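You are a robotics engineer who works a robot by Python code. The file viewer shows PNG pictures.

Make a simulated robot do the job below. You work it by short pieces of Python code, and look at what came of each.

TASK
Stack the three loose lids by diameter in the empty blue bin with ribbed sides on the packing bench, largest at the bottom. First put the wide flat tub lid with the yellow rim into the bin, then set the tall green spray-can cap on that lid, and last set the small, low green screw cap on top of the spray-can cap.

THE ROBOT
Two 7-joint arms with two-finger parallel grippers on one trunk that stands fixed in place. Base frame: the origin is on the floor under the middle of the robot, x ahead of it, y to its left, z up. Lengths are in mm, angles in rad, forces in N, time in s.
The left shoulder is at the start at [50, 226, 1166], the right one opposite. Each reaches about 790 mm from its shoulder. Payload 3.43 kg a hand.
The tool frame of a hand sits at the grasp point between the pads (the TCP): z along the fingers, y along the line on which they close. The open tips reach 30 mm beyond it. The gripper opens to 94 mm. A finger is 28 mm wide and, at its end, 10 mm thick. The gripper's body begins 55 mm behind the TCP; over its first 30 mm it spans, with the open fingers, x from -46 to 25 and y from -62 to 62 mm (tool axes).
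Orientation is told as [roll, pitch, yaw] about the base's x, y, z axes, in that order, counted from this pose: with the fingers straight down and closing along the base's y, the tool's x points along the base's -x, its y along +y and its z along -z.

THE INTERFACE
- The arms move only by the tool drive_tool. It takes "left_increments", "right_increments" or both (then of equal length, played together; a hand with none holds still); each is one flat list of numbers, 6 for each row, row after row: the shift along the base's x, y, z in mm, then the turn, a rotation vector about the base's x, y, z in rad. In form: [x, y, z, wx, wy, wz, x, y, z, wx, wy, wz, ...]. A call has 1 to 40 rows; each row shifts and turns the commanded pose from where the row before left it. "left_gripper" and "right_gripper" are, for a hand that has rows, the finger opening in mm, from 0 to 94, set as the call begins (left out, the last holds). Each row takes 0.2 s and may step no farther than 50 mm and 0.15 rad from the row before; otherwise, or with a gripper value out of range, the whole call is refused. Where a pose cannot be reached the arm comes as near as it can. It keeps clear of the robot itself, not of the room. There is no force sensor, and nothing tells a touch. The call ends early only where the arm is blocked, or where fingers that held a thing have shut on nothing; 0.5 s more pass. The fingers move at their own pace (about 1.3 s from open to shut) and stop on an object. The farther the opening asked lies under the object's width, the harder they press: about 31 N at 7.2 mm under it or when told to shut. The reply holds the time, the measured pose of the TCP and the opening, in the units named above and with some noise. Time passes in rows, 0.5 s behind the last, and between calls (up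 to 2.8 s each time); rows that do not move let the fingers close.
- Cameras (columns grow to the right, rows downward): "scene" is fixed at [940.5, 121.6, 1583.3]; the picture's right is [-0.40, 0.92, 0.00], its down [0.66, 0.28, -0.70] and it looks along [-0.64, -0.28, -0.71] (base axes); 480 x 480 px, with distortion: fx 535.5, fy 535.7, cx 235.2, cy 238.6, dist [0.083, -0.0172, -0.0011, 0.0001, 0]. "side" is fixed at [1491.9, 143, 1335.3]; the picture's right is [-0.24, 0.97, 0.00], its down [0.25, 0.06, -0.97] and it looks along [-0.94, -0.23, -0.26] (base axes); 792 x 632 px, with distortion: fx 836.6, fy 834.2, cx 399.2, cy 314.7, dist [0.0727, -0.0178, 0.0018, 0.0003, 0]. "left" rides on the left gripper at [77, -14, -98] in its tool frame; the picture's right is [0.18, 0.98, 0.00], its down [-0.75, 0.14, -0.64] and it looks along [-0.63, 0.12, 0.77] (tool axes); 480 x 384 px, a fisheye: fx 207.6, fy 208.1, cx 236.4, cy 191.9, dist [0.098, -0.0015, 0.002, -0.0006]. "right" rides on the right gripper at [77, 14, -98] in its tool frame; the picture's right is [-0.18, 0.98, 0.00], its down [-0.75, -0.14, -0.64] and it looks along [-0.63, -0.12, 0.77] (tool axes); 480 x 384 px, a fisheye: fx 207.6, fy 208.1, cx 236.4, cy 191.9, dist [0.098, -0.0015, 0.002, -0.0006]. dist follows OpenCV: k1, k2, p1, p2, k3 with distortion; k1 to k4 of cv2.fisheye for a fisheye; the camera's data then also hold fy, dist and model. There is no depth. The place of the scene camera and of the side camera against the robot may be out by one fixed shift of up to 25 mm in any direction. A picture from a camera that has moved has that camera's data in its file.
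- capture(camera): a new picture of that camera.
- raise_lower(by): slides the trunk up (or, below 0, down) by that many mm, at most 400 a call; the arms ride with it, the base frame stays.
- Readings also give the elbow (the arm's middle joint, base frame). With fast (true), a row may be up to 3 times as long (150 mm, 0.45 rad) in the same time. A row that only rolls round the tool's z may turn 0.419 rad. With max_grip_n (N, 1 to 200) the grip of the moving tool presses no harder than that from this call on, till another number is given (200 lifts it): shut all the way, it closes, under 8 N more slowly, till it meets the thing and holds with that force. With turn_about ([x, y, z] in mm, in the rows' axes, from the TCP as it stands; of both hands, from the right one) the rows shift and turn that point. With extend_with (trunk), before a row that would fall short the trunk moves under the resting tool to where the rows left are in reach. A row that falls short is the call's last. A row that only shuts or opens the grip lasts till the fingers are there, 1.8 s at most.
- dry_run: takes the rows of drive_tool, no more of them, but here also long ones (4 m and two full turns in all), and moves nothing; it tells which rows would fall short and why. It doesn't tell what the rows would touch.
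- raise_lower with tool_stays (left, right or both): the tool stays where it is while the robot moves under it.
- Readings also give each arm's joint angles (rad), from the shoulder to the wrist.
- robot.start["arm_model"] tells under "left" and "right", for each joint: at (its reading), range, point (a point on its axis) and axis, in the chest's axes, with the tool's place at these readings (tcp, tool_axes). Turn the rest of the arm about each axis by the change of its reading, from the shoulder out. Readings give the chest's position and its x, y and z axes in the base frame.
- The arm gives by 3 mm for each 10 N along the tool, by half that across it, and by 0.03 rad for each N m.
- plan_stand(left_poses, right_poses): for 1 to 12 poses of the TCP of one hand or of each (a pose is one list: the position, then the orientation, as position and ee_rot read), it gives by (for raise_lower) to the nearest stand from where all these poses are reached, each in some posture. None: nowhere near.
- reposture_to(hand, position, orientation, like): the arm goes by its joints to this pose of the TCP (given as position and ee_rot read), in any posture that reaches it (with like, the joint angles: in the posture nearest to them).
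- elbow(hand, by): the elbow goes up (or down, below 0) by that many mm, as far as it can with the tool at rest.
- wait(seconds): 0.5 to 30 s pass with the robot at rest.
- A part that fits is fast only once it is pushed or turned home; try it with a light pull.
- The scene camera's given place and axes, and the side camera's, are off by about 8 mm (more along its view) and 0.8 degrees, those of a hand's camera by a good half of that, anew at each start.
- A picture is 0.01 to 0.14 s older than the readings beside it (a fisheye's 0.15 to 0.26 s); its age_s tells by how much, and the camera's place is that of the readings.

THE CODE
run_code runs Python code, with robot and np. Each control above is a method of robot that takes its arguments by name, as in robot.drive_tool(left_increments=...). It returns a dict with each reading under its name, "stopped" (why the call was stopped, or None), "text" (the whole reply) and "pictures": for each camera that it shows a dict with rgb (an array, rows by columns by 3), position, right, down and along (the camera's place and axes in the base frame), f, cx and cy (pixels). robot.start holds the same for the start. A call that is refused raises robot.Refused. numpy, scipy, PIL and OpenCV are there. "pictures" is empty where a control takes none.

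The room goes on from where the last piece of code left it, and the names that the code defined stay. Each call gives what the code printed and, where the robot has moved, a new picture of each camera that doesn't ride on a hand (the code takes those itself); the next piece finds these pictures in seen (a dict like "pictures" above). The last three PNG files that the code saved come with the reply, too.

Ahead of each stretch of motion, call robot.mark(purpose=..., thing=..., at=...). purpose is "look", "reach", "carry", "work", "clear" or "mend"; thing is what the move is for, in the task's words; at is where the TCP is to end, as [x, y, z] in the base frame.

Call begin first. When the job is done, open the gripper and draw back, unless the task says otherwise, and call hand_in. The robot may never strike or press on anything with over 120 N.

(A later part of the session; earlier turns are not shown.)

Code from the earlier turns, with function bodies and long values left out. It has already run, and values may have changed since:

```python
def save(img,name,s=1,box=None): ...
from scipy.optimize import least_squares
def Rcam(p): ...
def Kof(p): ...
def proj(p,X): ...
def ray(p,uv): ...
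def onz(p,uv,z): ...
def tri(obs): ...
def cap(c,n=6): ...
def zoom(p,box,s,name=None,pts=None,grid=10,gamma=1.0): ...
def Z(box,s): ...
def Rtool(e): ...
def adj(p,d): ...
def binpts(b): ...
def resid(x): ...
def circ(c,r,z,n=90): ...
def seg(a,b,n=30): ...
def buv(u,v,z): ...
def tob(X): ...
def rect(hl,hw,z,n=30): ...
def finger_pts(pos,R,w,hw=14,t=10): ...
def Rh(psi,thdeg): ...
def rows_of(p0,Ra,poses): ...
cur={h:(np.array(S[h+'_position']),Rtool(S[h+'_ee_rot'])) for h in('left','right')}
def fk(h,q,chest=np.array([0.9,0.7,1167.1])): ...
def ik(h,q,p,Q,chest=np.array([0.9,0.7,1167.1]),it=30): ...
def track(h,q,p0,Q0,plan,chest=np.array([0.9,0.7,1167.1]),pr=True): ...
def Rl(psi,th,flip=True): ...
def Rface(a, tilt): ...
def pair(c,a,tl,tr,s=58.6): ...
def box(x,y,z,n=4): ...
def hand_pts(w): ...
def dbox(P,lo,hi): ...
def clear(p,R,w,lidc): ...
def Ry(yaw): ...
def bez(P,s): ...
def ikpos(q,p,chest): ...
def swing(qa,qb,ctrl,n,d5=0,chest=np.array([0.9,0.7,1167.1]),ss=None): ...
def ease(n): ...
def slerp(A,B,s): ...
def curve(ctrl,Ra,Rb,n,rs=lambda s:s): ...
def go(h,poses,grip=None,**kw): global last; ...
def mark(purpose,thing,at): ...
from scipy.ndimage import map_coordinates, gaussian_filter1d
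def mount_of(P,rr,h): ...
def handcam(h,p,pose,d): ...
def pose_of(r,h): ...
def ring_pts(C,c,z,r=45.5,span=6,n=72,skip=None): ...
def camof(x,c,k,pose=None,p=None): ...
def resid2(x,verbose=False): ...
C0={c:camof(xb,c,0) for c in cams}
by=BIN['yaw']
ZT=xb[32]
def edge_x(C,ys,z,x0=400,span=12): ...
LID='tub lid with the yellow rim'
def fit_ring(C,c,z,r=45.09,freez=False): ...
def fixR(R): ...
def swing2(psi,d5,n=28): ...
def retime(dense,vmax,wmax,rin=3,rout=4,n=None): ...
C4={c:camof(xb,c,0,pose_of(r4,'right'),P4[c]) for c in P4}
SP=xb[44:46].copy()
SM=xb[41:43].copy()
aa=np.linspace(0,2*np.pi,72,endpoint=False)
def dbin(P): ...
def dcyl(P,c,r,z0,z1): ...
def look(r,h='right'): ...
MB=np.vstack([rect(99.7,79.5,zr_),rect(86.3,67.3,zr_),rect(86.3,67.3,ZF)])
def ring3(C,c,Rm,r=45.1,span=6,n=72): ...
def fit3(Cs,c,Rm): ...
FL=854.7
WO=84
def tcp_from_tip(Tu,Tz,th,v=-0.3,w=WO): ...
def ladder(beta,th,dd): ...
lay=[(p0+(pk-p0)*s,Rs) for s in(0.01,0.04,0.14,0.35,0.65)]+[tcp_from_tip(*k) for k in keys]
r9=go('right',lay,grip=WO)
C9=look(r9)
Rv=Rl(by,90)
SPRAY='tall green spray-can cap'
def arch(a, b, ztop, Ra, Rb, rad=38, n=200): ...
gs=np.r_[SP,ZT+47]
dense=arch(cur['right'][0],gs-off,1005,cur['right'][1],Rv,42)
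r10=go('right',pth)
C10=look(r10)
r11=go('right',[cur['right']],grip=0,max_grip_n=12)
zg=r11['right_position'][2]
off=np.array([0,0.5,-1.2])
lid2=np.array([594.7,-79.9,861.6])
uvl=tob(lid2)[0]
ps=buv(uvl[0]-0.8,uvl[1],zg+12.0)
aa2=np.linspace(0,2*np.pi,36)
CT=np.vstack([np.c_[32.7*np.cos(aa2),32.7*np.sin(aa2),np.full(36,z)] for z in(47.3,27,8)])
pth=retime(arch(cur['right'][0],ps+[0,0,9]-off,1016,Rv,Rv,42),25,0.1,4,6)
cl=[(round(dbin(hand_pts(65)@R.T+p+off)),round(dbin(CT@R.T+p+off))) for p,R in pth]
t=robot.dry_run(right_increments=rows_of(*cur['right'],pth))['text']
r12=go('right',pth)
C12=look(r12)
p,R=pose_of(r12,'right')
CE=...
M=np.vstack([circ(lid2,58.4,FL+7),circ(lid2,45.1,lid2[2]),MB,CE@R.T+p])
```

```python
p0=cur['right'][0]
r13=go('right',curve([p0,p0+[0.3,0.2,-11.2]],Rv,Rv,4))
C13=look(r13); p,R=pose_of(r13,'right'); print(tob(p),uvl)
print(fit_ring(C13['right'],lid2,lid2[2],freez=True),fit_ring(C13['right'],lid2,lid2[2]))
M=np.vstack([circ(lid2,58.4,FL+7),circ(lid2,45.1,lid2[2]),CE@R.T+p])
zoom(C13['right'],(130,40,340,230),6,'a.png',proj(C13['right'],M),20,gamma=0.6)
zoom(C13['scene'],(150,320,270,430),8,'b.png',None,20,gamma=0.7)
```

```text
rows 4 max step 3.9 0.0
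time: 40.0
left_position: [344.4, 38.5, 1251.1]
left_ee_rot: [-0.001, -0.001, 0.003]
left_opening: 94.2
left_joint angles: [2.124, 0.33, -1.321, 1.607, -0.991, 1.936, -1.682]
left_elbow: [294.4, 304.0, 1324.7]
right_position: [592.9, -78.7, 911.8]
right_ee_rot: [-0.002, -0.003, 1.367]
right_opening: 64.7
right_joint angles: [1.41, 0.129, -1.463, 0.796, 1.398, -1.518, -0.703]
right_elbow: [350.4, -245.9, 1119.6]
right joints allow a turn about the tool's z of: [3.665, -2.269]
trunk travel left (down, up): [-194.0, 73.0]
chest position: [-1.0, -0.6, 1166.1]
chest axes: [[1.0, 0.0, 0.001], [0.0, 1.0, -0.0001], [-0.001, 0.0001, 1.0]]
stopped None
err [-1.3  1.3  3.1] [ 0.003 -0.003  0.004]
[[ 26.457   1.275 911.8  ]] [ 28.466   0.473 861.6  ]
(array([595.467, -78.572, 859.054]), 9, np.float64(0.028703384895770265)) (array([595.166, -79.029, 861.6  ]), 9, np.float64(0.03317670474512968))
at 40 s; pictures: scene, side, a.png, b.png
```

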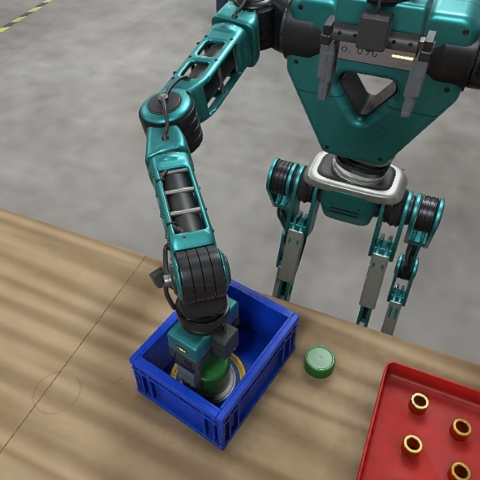

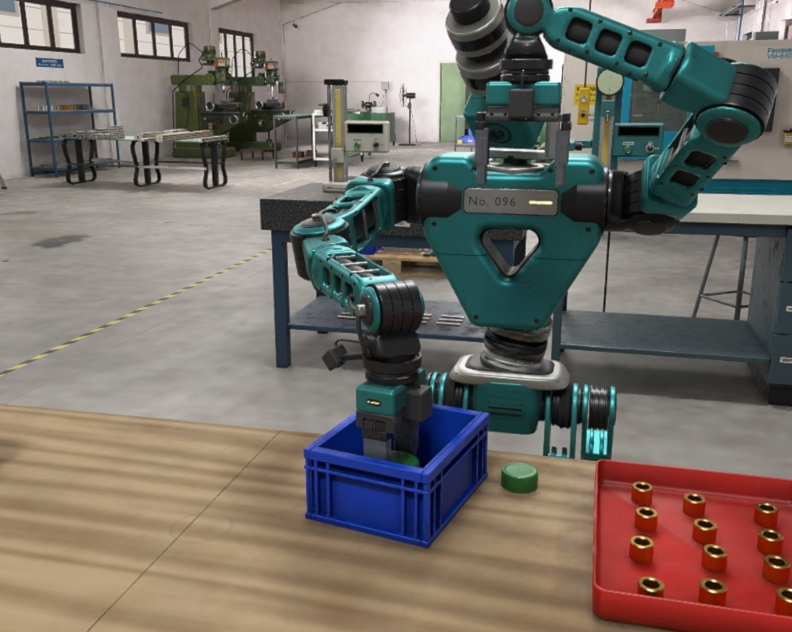

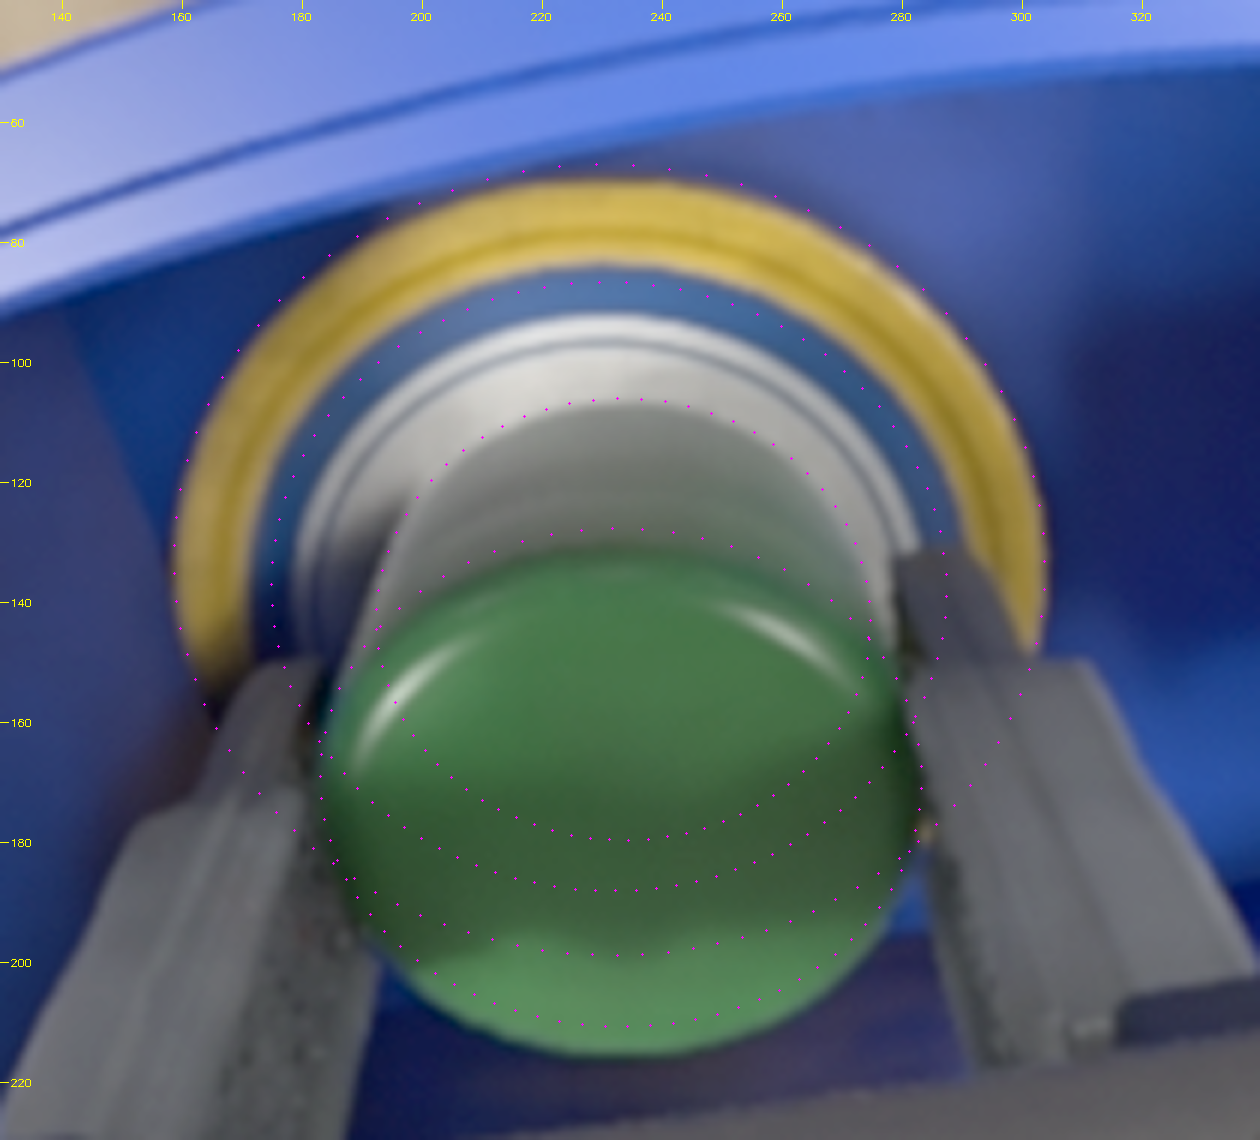

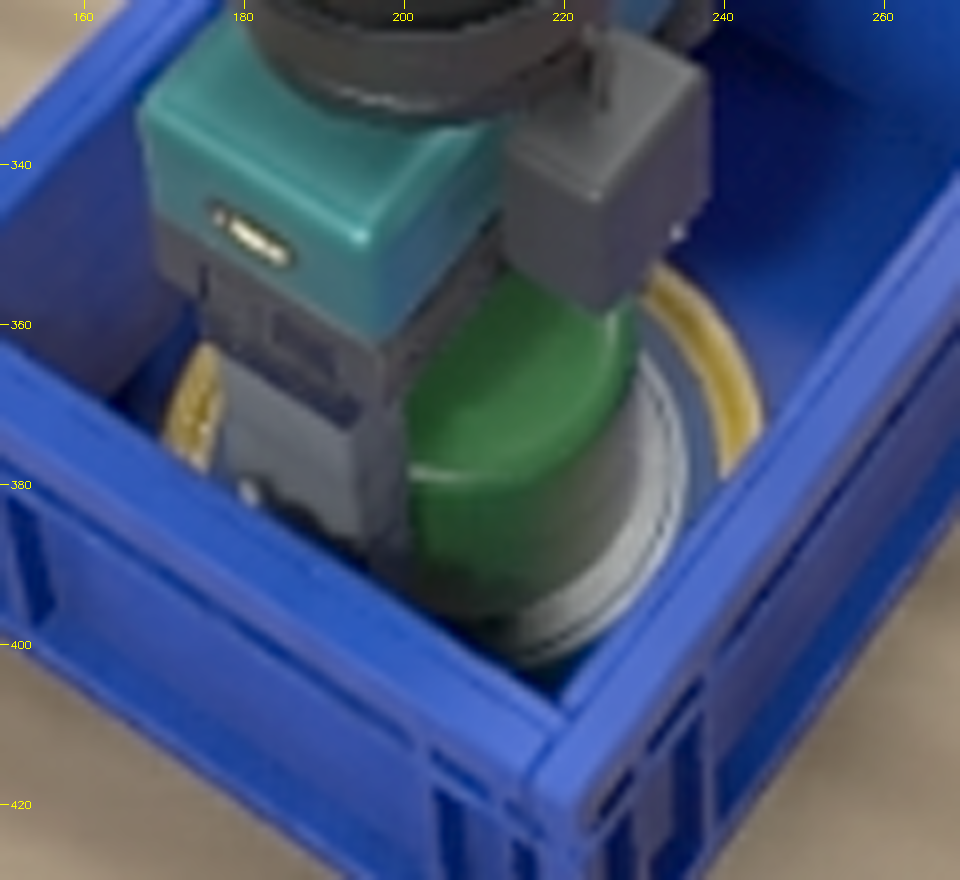

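```python
SMALL='small, low green screw cap'; off=np.array([0,0,-0.8]); W2=74
gm=np.r_[SM,886.0]
pth=retime(arch(cur['right'][0],gm-off,1003,Rv,Rv,42),27,0.1,4,6)
sp2=np.array([593.3,-79.0])
cl=[(round(dbin(hand_pts(W2)@R.T+p+off),1),round(dcyl(hand_pts(W2)@R.T+p+off,sp2,32.5,861,903),1),round(dcyl(hand_pts(W2)@R.T+p+off,SM,23.6,ZT,871))) for p,R in pth]; print(np.array(cl).T)
t=robot.dry_run(right_increments=rows_of(*cur['right'],pth))['text']; print(t)
assert t.startswith('every') and min(c[0] for c in cl)>=4 and min(c[1] for c in cl)>=3 and min(c[2] for c in cl)>=9
mark('clear',SPRAY,cur['right'][0])
r14=go('right',[cur['right']],grip=W2)
assert r14['right_opening']>72
mark('reach',SMALL,gm)
r15=go('right',pth)
C15=look(r15); p,R=pose_of(r15,'right')
M=np.vstack([circ(lid2,58.4,FL+7),MB,circ(sp2,32.5,862),circ(sp2,32,901),circ(SM,23.5,ZT),circ(SM,23.3,869)])
zoom(C15['right'],(100,20,380,260),4,'a.png',proj(C15['right'],M),20,gamma=0.6)
zoom(C15['scene'],(110,260,400,460),4,'b.png',proj(C15['scene'],M),20,gamma=0.7)
```

```text
[[  5.5   5.5   5.5  11.5  24.5  40.4  34.5  34.   33.1  29.2  27.6  29.7  30.   30.   29.5  22.2  19.6  19.2]
 [  3.4   3.4   5.7  27.8  51.   63.   67.9  70.7  78.5  90.4 102.3 105.1 100.7  98.3  97.1  97.1  97.1  96.4]
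 [111.  112.  117.  126.  130.  123.  113.  105.  101.   96.   86.   65.   42.   24.   14.   13.   13.   13. ]]
every row is in reach
rows 1 max step 0.0 0.0
time: 40.9
left_position: [345.2, 38.9, 1251.2]
left_ee_rot: [-0.001, 0.0, 0.003]
left_opening: 94.2
left_joint angles: [2.126, 0.33, -1.319, 1.606, -0.991, 1.936, -1.684]
left_elbow: [294.4, 304.0, 1324.7]
right_position: [594.4, -80.1, 907.0]
right_ee_rot: [-0.001, -0.003, 1.367]
right_opening: 73.5
right_joint angles: [1.403, 0.129, -1.464, 0.792, 1.395, -1.511, -0.705]
right_elbow: [351.9, -244.1, 1120.7]
right joints allow a turn about the tool's z of: [3.665, -2.269]
trunk travel left (down, up): [-194.0, 73.0]
chest position: [-0.2, 0.1, 1165.4]
chest axes: [[1.0, 0.0, -0.0002], [0.0, 1.0, 0.0], [0.0002, 0.0, 1.0]]
stopped None
err [ 0.2 -0.1 -1.7] [ 0.003 -0.002  0.004]
rows 18 max step 26.3 0.0
time: 44.9
left_position: [344.9, 38.9, 1251.1]
left_ee_rot: [-0.001, 0.0, 0.003]
left_opening: 94.2
left_joint angles: [2.129, 0.326, -1.318, 1.597, -0.988, 1.941, -1.686]
left_elbow: [295.9, 304.6, 1322.5]
right_position: [497.3, 66.7, 885.2]
right_ee_rot: [-0.002, -0.003, 1.367]
right_opening: 73.5
right_joint angles: [1.346, -0.066, -1.515, 1.023, 1.342, -1.511, -0.276]
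right_elbow: [343.9, -183.2, 1097.1]
right joints allow a turn about the tool's z of: [3.316, -2.618]
trunk travel left (down, up): [-194.0, 73.0]
chest position: [1.0, 0.6, 1162.4]
chest axes: [[1.0, 0.0, 0.0], [0.0, 1.0, 0.0], [0.0, 0.0, 1.0]]
stopped None
err [-0.8 -0.  -1.6] [ 0.003 -0.003  0.004]
at 45 s; pictures: scene, side, a.png, b.png
```

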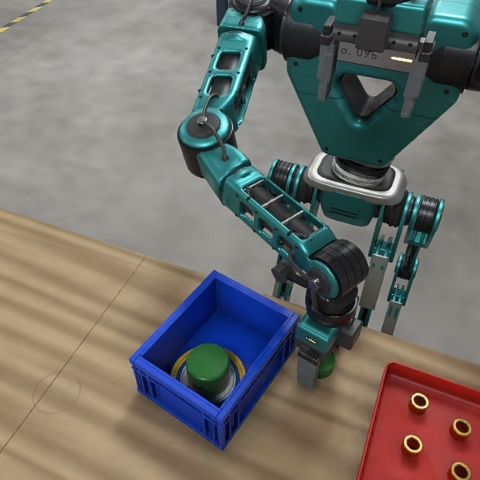

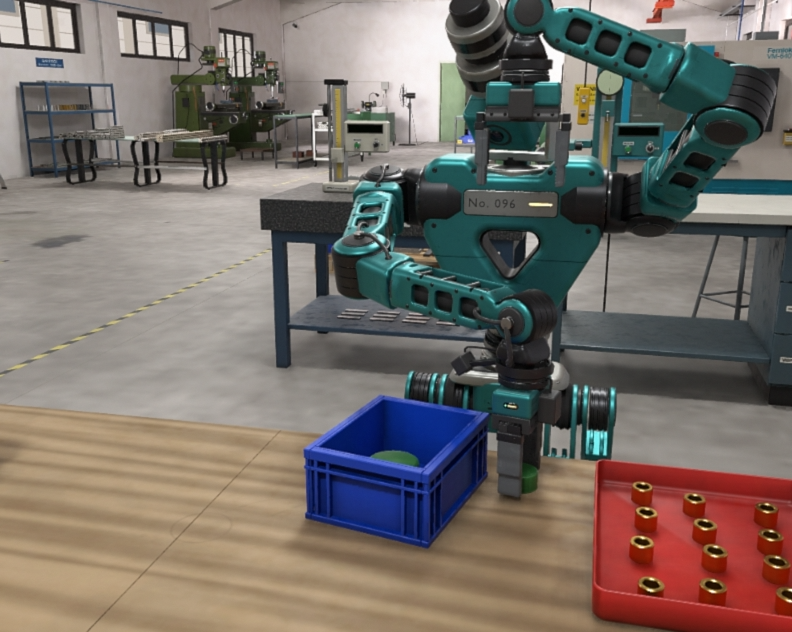

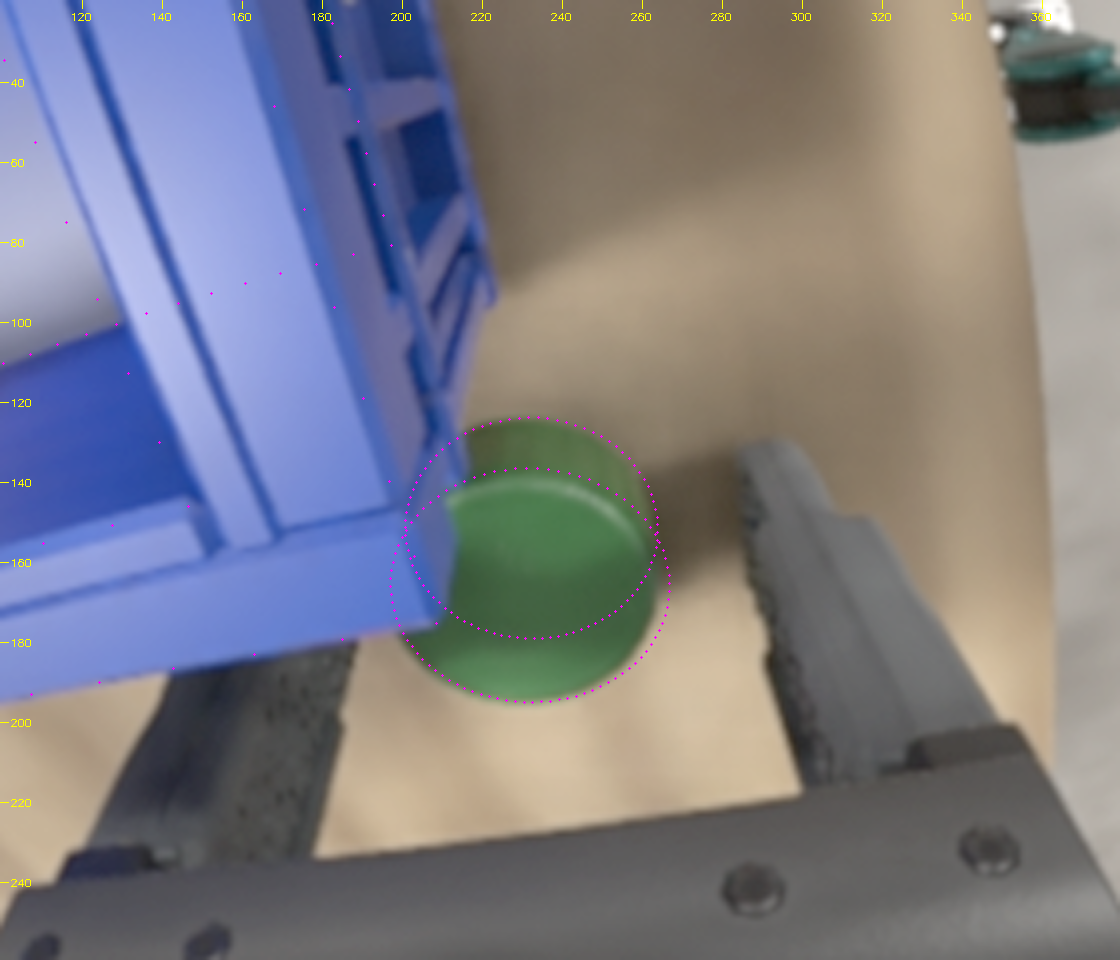

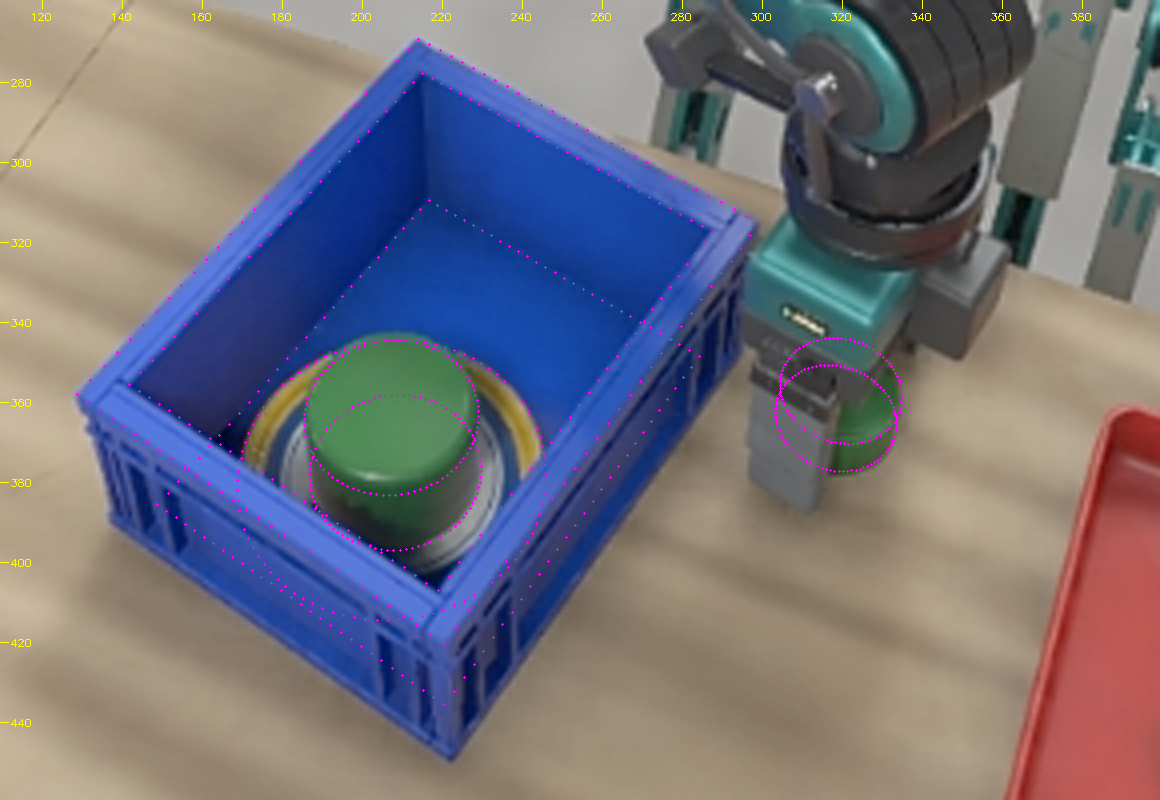

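```python
from scipy.spatial import ConvexHull
def cap_pts(c,z0,r,h,fl,dome,n=120):
    prof=[(r,0)]+[(r-0.4-fl+fl*np.cos(t),h-fl+fl*np.sin(t)) for t in np.linspace(0,np.pi/2,6)]+[(q*(r-fl),h+dome*(1-q*q)) for q in(.8,.6,.4,.2,0.01)]
    return np.vstack([circ(c,a,z0+b,n) for a,b in prof])
def sil(C,P):
    uv=proj(C,P); return uv,ConvexHull(uv)
def sil_obs(C,P,n=70,span=3,thr=7,keep=None):
    uv,H=sil(C,P); V=uv[H.vertices]; V=np.vstack([V,V[:1]]); L=np.r_[0,np.cumsum(np.linalg.norm(np.diff(V,axis=0),axis=1))]
    im=C['rgb'].astype(float); g=im[:,:,1]-(im[:,:,0]+im[:,:,2])/2; out=[]
    for s in np.linspace(0,L[-1],n,endpoint=False):
        q=np.array([np.interp(s,L,V[:,k]) for k in(0,1)]); nn=H.equations[(H.equations[:,:2]@q+H.equations[:,2]).argmax(),:2]
        if keep and not keep(q,nn): continue
        t=np.linspace(-span,span,61); pts=q+np.outer(t,nn); v=map_coordinates(g,[pts[:,1],pts[:,0]],order=3)
        if v[0]-v[-1]<thr*2: continue
        i=np.argmin(np.abs(v-(v[:6].mean()+v[-6:].mean())/2)); out.append(pts[i])
    return np.array(out)
Pm=cap_pts(SP,ZT,32.5,41,3,1); Pn=cap_pts(sp2,ZT+13.5,32.5,41,3,1)
O=[(C,sil_obs(C,Pm),0) for C in(C4['scene'],C4['side'],C0['left'])]+[(C10['right'],sil_obs(C10['right'],Pm),0)]
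O+=[(C15['scene'],sil_obs(C15['scene'],Pn,keep=lambda q,n:n[1]<0.1),1),(C15['side'],sil_obs(C15['side'],Pn,keep=lambda q,n:n[1]<-0.5 and q[0]>376),1)]
print([len(o[1]) for o in O])
def res(x):
    Ps=[cap_pts(x[:2],ZT,*x[5:9]),cap_pts(x[2:4],x[4],*x[5:9])]; o=[]
    for C,uv,k in O:
        _,H=sil(C,Ps[k]); o+=list((uv@H.equations[:,:2].T+H.equations[:,2]).max(1))
    return np.r_[o,(x[7]-3)*.3,(x[8]-1)*.3]
s=least_squares(res,np.r_[SP,sp2,ZT+13.5,32.5,41,3,1],loss='soft_l1',f_scale=.3,diff_step=1e-5); print(s.x,s.x[4]-ZT,s.fun.std()); xs=s.x
uv,H=sil(C4['side'],cap_pts(xs[:2],ZT,*xs[5:9])); zoom(C4['side'],(212,446,292,520),12,'a.png',uv[H.vertices])
uv,H=sil(C15['side'],cap_pts(xs[2:4],xs[4],*xs[5:9])); zoom(C15['side'],(355,430,435,490),12,'b.png',uv[H.vertices],gamma=.6)
```

```text
[64, 62, 64, 68, 33, 15]
[ 619.646 -254.262  592.001  -79.542  862.906   32.177   43.501    4.067    1.   ] 13.712375114180077 0.34657530535049724
at 45 s; pictures: a.png, b.png
```

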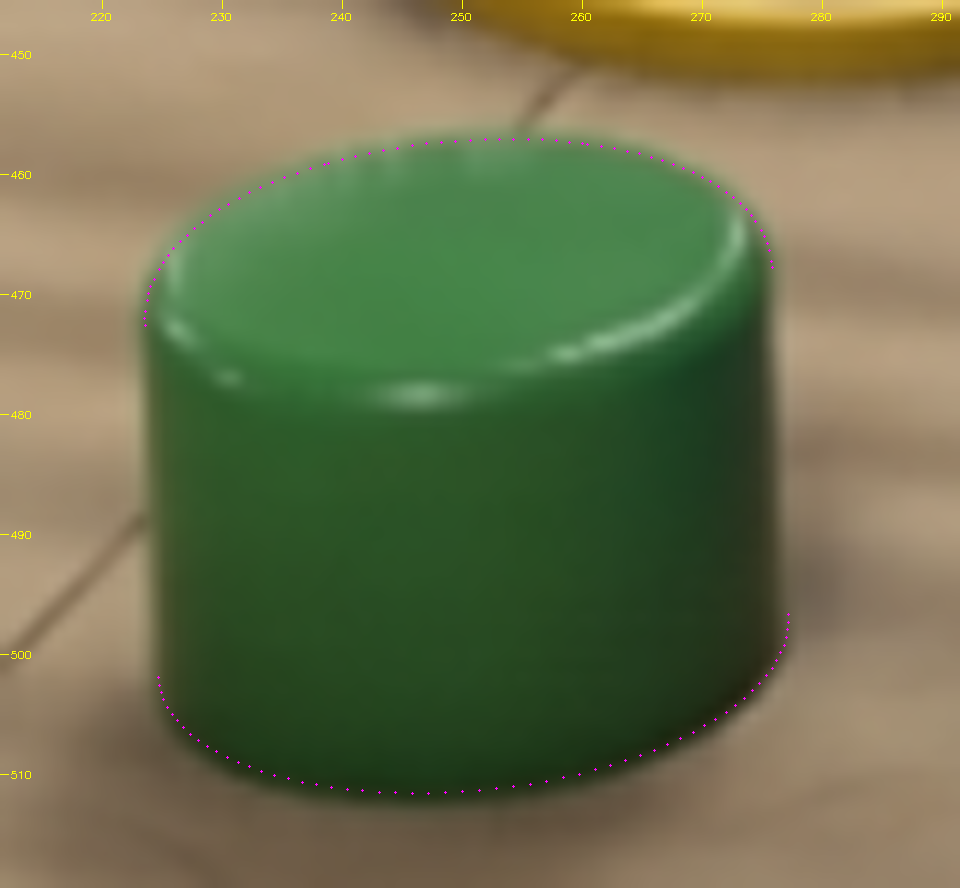

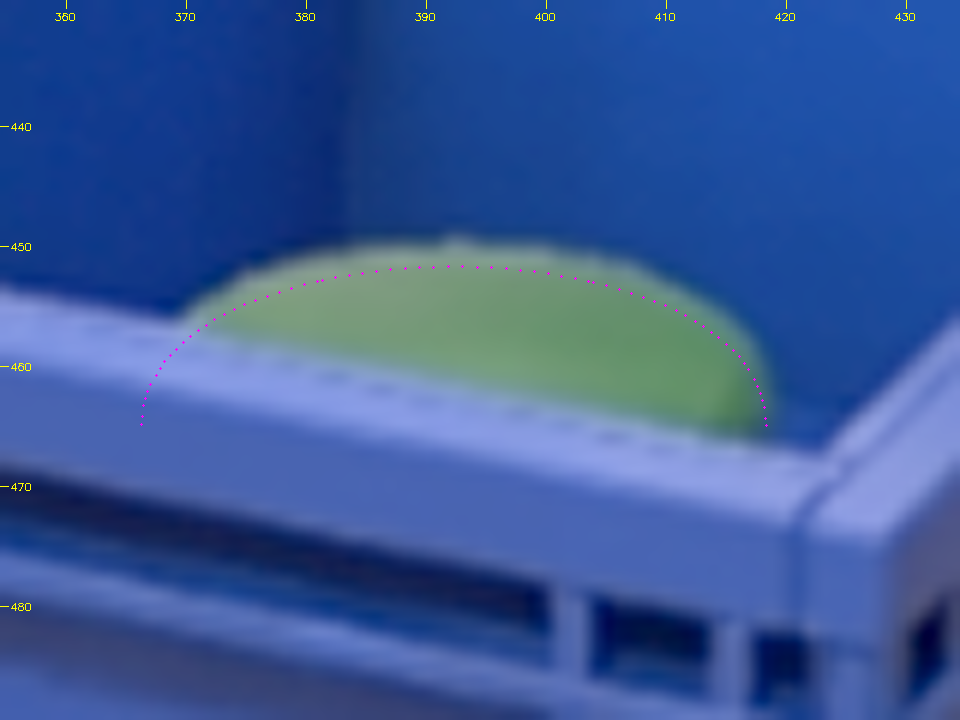

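```python
def sil_obs2(C,P,wts,n=70,span=4,keep=None):
    uv,H=sil(C,P); V=uv[H.vertices]; V=np.vstack([V,V[:1]]); L=np.r_[0,np.cumsum(np.linalg.norm(np.diff(V,axis=0),axis=1))]
    g=C['rgb'].astype(float)@np.array(wts); out=[]
    for s in np.linspace(0,L[-1],n,endpoint=False):
        q=np.array([np.interp(s,L,V[:,k]) for k in(0,1)]); nn=H.equations[(H.equations[:,:2]@q+H.equations[:,2]).argmax(),:2]
        if keep and not keep(q,nn): continue
        t=np.linspace(-span,span,81); pts=q+np.outer(t,nn); v=map_coordinates(g,[pts[:,1],pts[:,0]],order=3)
        out.append(pts[gaussian_filter1d(v,4,order=1).argmin()])
    return np.array(out)
Pn=cap_pts(xs[2:4],xs[4]+1,*xs[5:9])
O2=[(C15['scene'],sil_obs2(C15['scene'],Pn,(-.5,1,-.5),span=2.5,keep=lambda q,n:n[1]<0.1)),(C15['side'],sil_obs2(C15['side'],Pn,(0,1,0),keep=lambda q,n:n[1]<-0.2 and q[0]>376))]
def res(x):
    P=cap_pts(x[:2],x[2],32.4,43.5,4,1); o=[]
    for C,uv in O2:
        _,H=sil(C,P); o+=list((uv@H.equations[:,:2].T+H.equations[:,2]).max(1))
    return np.array(o)
s=least_squares(res,[593,-79,864],loss='soft_l1',f_scale=.3,diff_step=1e-4); print(s.x,s.fun.round(1))
Pm=cap_pts(SP,ZT,32.4,43.5,4,1)
O2=[(C4['scene'],sil_obs2(C4['scene'],Pm,(-.5,1,-.5),span=2.5,keep=lambda q,n:n[1]<0.1)),(C4['side'],sil_obs2(C4['side'],Pm,(-1,0,0),span=2.5,keep=lambda q,n:n[1]<-0.2 and q[0]>240))]
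s2=least_squares(res,[619,-254,849],loss='soft_l1',f_scale=.3,diff_step=1e-4); print(s2.x,s2.fun.round(1))
uv,H=sil(C15['side'],cap_pts(s.x[:2],s.x[2],32.4,43.5,4,1)); zoom(C15['side'],(355,430,435,490),12,'b.png',uv[H.vertices])
uv,H=sil(C15['scene'],cap_pts(s.x[:2],s.x[2],32.4,43.5,4,1)); zoom(C15['scene'],(160,330,260,415),10,'a.png',np.vstack([uv[H.vertices],proj(C15['scene'],circ(lid2,45.1,lid2[2]))]))
Rf=np.c_[[1,0,0],[0,0,-1],[0,1,0]].astype(float)
print(fit3([C10['scene'],C9['right'],C12['right']],lid2,Rf))
```

```text
[594.049 -79.072 866.3  ] [-0.1 -0.1 -0.3 -0.8 -1.7 -1.9 -1.9 -1.9 -2.  -1.  -0.7 -1.1 -0.9 -1.  -0.9  1.4  0.5 -0.1 -0.2 -0.2 -0.1 -0.1 -0.1 -0.   0.1 -0.   0.1 -0.   0.1
  0.1  0.   0.1  0.3  0.6  0.2 -0.2 -0.1 -0.4 -0.   0.  -0.1  0.  -0.2 -0.4  0.2 -0.3 -0.2  0.   0.1  0.3  0.1 -0.   0.   0.2  0.2  0. ]
[ 620.337 -253.951  849.819] [-0.3 -0.3 -0.3 -0.2 -0.3 -0.1  0.  -0.1  0.1 -0.   0.2  0.2  0.1  0.2  0.1 -0.  -0.1 -0.  -0.2 -0.1 -0.   0.  -0.1 -0.  -0.   0.1  0.1 -0.2 -0.2
 -0.6 -1.5 -0.2  0.   0.4  0.4  0.3  0.1  0.   0.2  0.2  0.2 -0.4  0.1  0.   0.1 -0.  -0.2 -0.2  0.   0.  -0.3]
(array([595.095, -79.768, 861.765,  -0.002,   0.005]), [36, 37, 26], np.float64(0.17593198124806295))
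at 45 s; pictures: b.png, a.png
```

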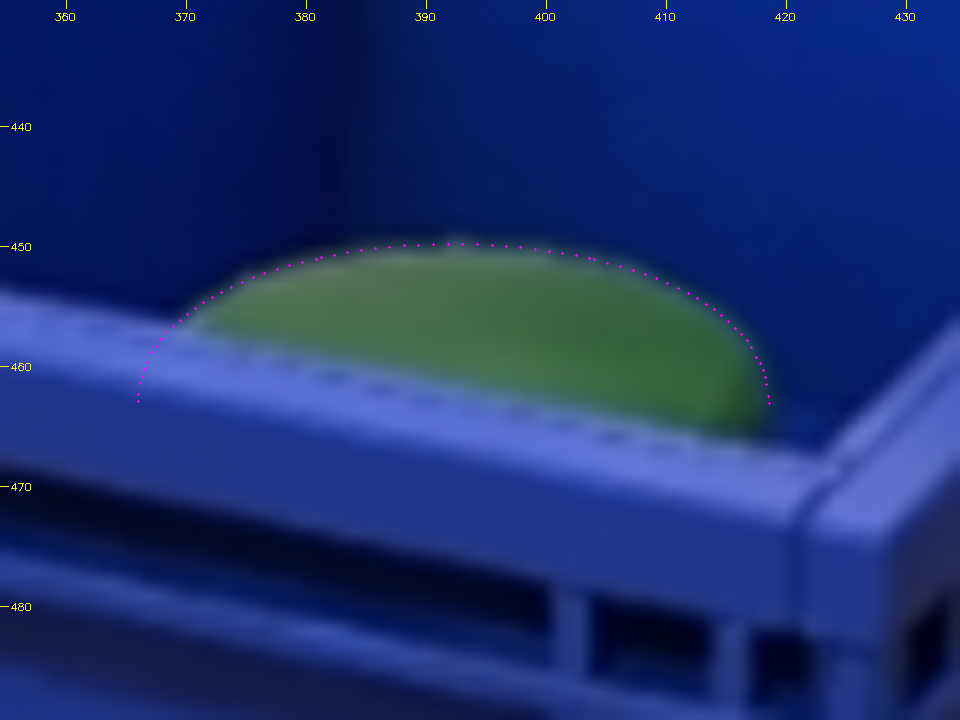

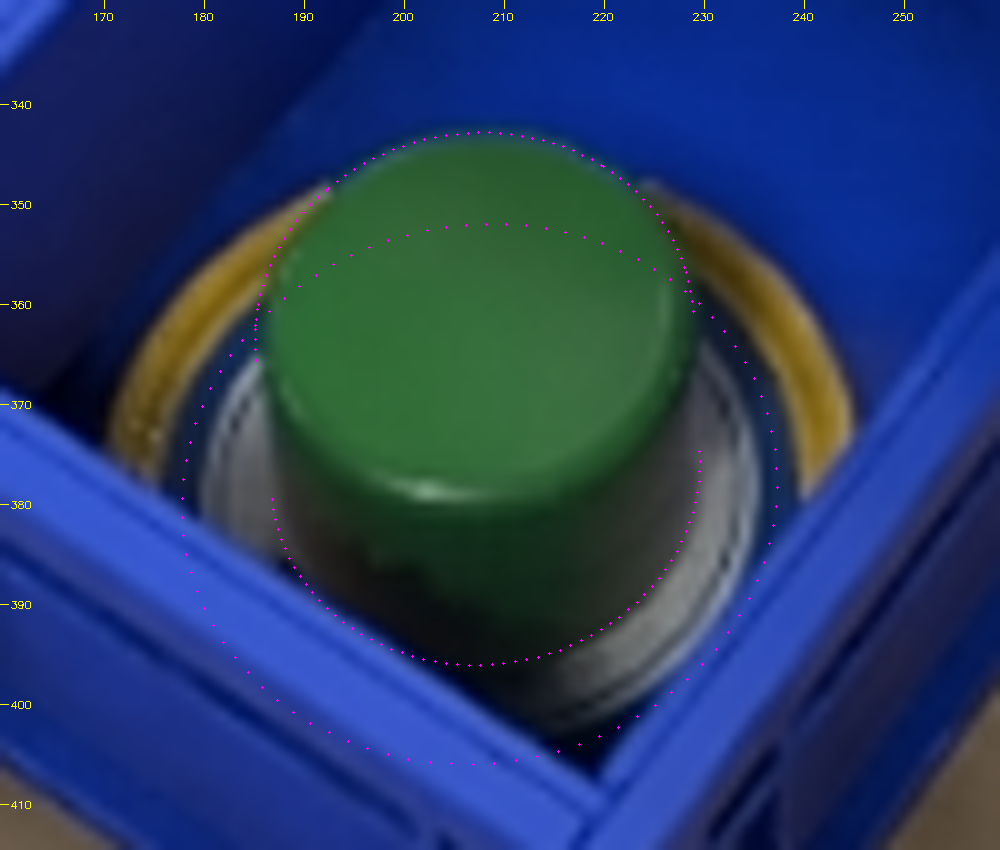

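```python
r16=go('right',[cur['right']],grip=0,max_grip_n=12)
assert 42<r16['right_opening']<50
sp2=np.array([593.5,-79.2]); zg2=r16['right_position'][2]; off=np.array([0.5,-0.5,-1.0])
pm=np.r_[sp2,885.2+59]
ST=np.vstack([np.c_[23.5*np.cos(aa2),23.5*np.sin(aa2),np.full(36,z)] for z in(36,15)])
pth=retime(arch(cur['right'][0],pm+[0,0,8]-off,1003,Rv,Rv,42),25,0.1,4,6)
cl=[(round(dbin(hand_pts(47)@R.T+p+off)),round(dbin(ST@R.T+p+off))) for p,R in pth]; print(cl)
t=robot.dry_run(right_increments=rows_of(*cur['right'],pth))['text']; print(t)
assert t.startswith('every') and min(c[0] for c in cl)>=12 and min(c[1] for c in cl)>=12
mark('carry',SMALL,pm)
r17=go('right',pth)
C17=look(r17); p,R=pose_of(r17,'right'); print(p)
SE=np.vstack([np.c_[23.3*np.cos(aa),23.3*np.sin(aa),np.full(72,z)] for z in(35.6,16)])
M=np.vstack([circ(lid2,58.4,FL+7),circ(sp2,32.4,864.3),circ(sp2,31.3,906.5),SE@R.T+p])
zoom(C17['right'],(130,40,340,230),6,'a.png',proj(C17['right'],M),20,gamma=0.6)
zoom(C17['side'],(345,400,445,490),10,'b.png',proj(C17['side'],M[180:]),20,gamma=0.7)
```

```text
rows 1 max step 0.0 0.0
time: 46.6
left_position: [345.0, 38.9, 1251.1]
left_ee_rot: [-0.001, 0.0, 0.003]
left_opening: 94.2
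left_joint angles: [2.129, 0.326, -1.318, 1.597, -0.988, 1.941, -1.686]
left_elbow: [295.9, 304.6, 1322.5]
right_position: [497.2, 66.8, 885.1]
right_ee_rot: [-0.001, -0.003, 1.367]
right_opening: 47.1
right_joint angles: [1.346, -0.066, -1.515, 1.025, 1.342, -1.511, -0.276]
right_elbow: [343.9, -183.2, 1097.1]
right joints allow a turn about the tool's z of: [3.316, -2.618]
trunk travel left (down, up): [-194.0, 73.0]
chest position: [1.0, 0.6, 1162.4]
chest axes: [[1.0, 0.0, 0.0], [0.0, 1.0, 0.0], [0.0, 0.0, 1.0]]
stopped None
err [-0.9  0.1 -1.7] [ 0.003 -0.002  0.004]
[(19, 20), (24, 20), (30, 20), (30, 20), (30, 20), (27, 16), (28, 21), (32, 26), (34, 28), (34, 27), (36, 27), (43, 31), (35, 37), (27, 37), (26, 36), (24, 36), (23, 36)]
every row is in reach
rows 17 max step 24.7 0.0
time: 50.3
left_position: [344.9, 38.9, 1251.1]
left_ee_rot: [-0.001, 0.0, 0.003]
left_opening: 94.2
left_joint angles: [2.124, 0.33, -1.319, 1.607, -0.991, 1.936, -1.682]
left_elbow: [296.1, 307.2, 1324.7]
right_position: [592.9, -78.4, 951.8]
right_ee_rot: [-0.001, -0.003, 1.367]
right_opening: 47.1
right_joint angles: [1.464, 0.143, -1.421, 0.838, 1.405, -1.597, -0.682]
right_elbow: [354.8, -247.3, 1136.9]
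right joints allow a turn about the tool's z of: [3.665, -2.269]
trunk travel left (down, up): [-194.0, 73.0]
chest position: [-1.6, -0.6, 1166.7]
chest axes: [[1.0, 0.0, 0.0], [0.0, 1.0, 0.0], [0.0, 0.0, 1.0]]
stopped None
err [-0.1  0.3 -1.4] [ 0.003 -0.002  0.004]
[592.9 -78.4 951.8]
at 50 s; pictures: scene, side, a.png, b.png
```

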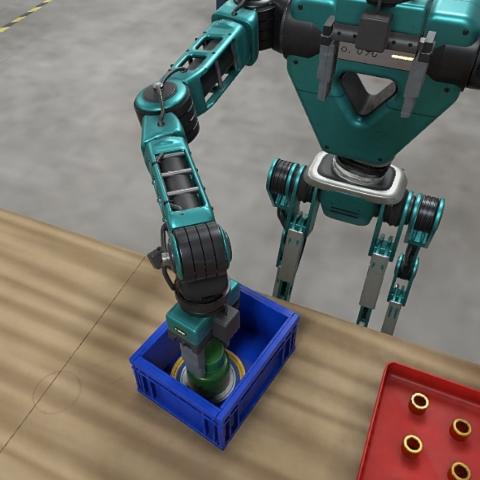

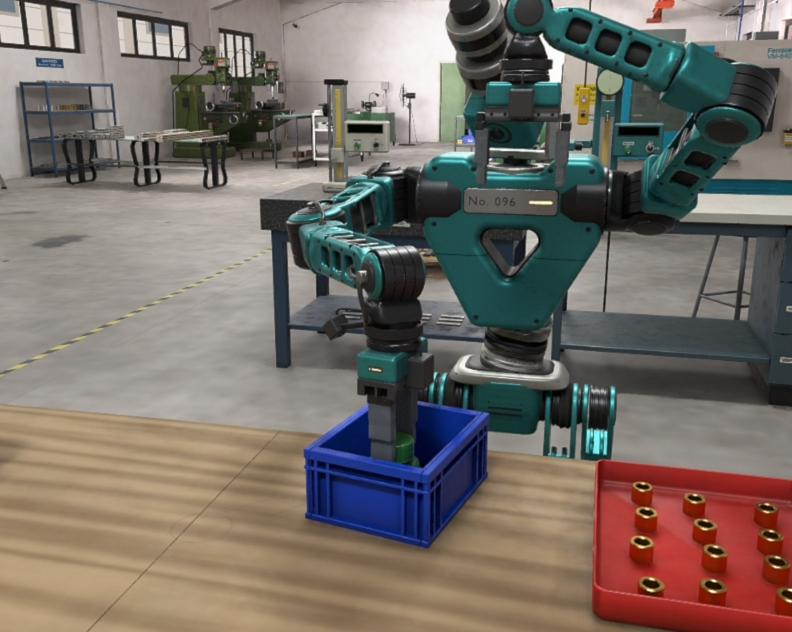

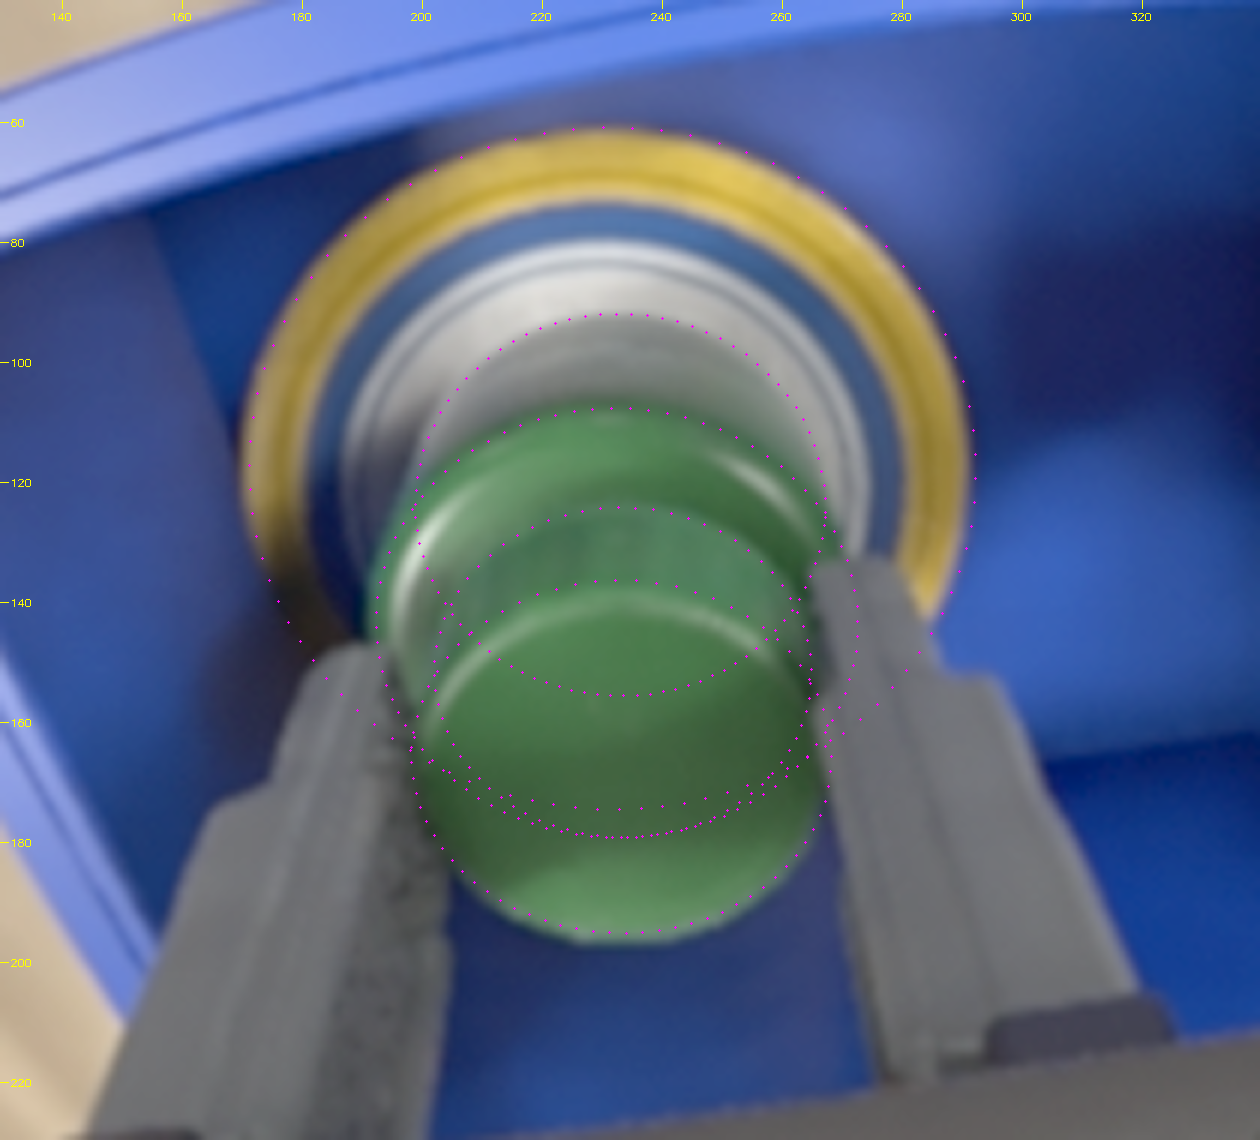

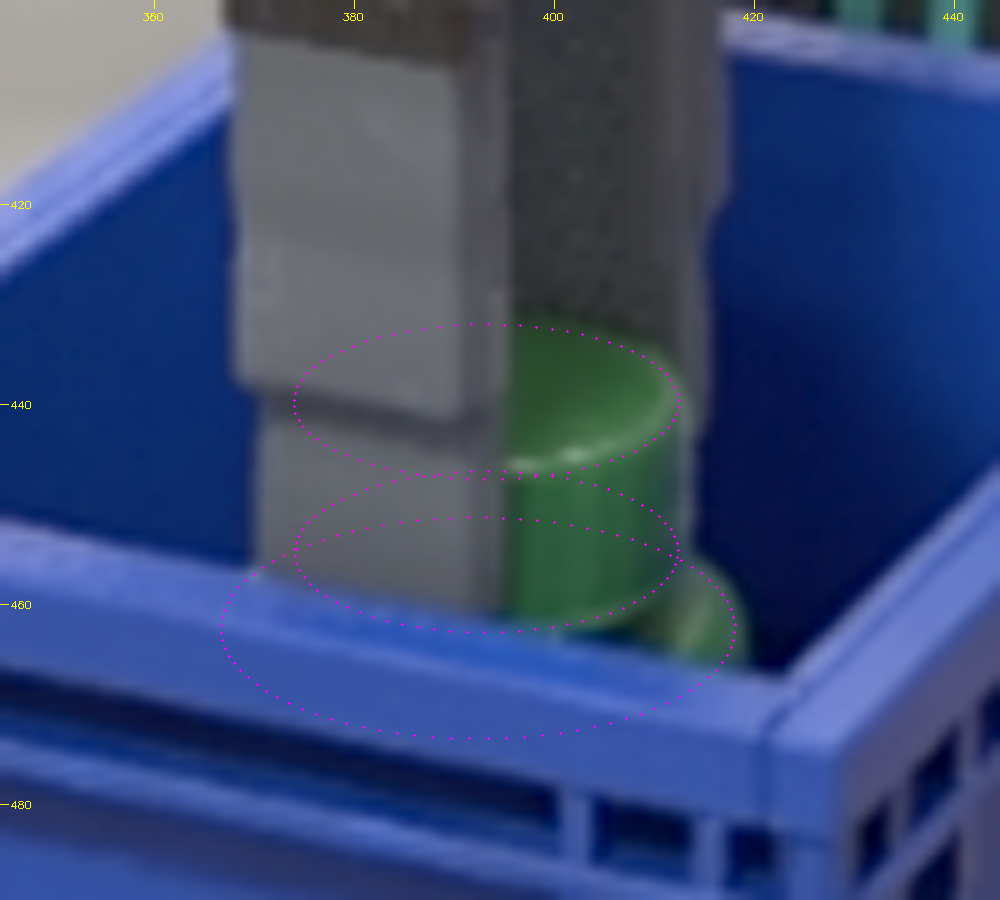

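```python
p0=cur['right'][0]
r18=go('right',curve([p0,p0+[1.2,-1.2,-3],p0+[1.2,-1.2,-7.2]],Rv,Rv,4))
C18=look(r18); p,R=pose_of(r18,'right'); print(p)
M=np.vstack([circ(lid2,58.4,FL+7),circ(sp2,32.4,864.3),circ(sp2,31.3,906.5),SE@R.T+p])
zoom(C18['right'],(130,40,340,230),6,'a.png',proj(C18['right'],M),20,gamma=0.6)
zoom(C18['scene'],(160,310,260,415),10,'b.png',None,20,gamma=0.6)
```

```text
rows 4 max step 2.6 0.0
time: 51.3
left_position: [344.9, 38.9, 1251.2]
left_ee_rot: [-0.001, 0.0, 0.003]
left_opening: 94.2
left_joint angles: [2.124, 0.33, -1.319, 1.607, -0.991, 1.936, -1.682]
left_elbow: [296.1, 307.2, 1324.7]
right_position: [594.3, -79.7, 946.7]
right_ee_rot: [-0.001, -0.003, 1.367]
right_opening: 47.1
right_joint angles: [1.456, 0.138, -1.422, 0.82, 1.398, -1.587, -0.693]
right_elbow: [353.6, -247.9, 1134.7]
right joints allow a turn about the tool's z of: [3.665, -2.269]
trunk travel left (down, up): [-194.0, 73.0]
chest position: [-1.7, -0.6, 1166.7]
chest axes: [[1.0, 0.0, 0.0001], [0.0, 1.0, 0.0], [-0.0001, 0.0, 1.0]]
stopped None
err [0.1 0.2 0.7] [ 0.003 -0.002  0.004]
[594.3 -79.7 946.7]
at 51 s; pictures: scene, side, a.png, b.png
```

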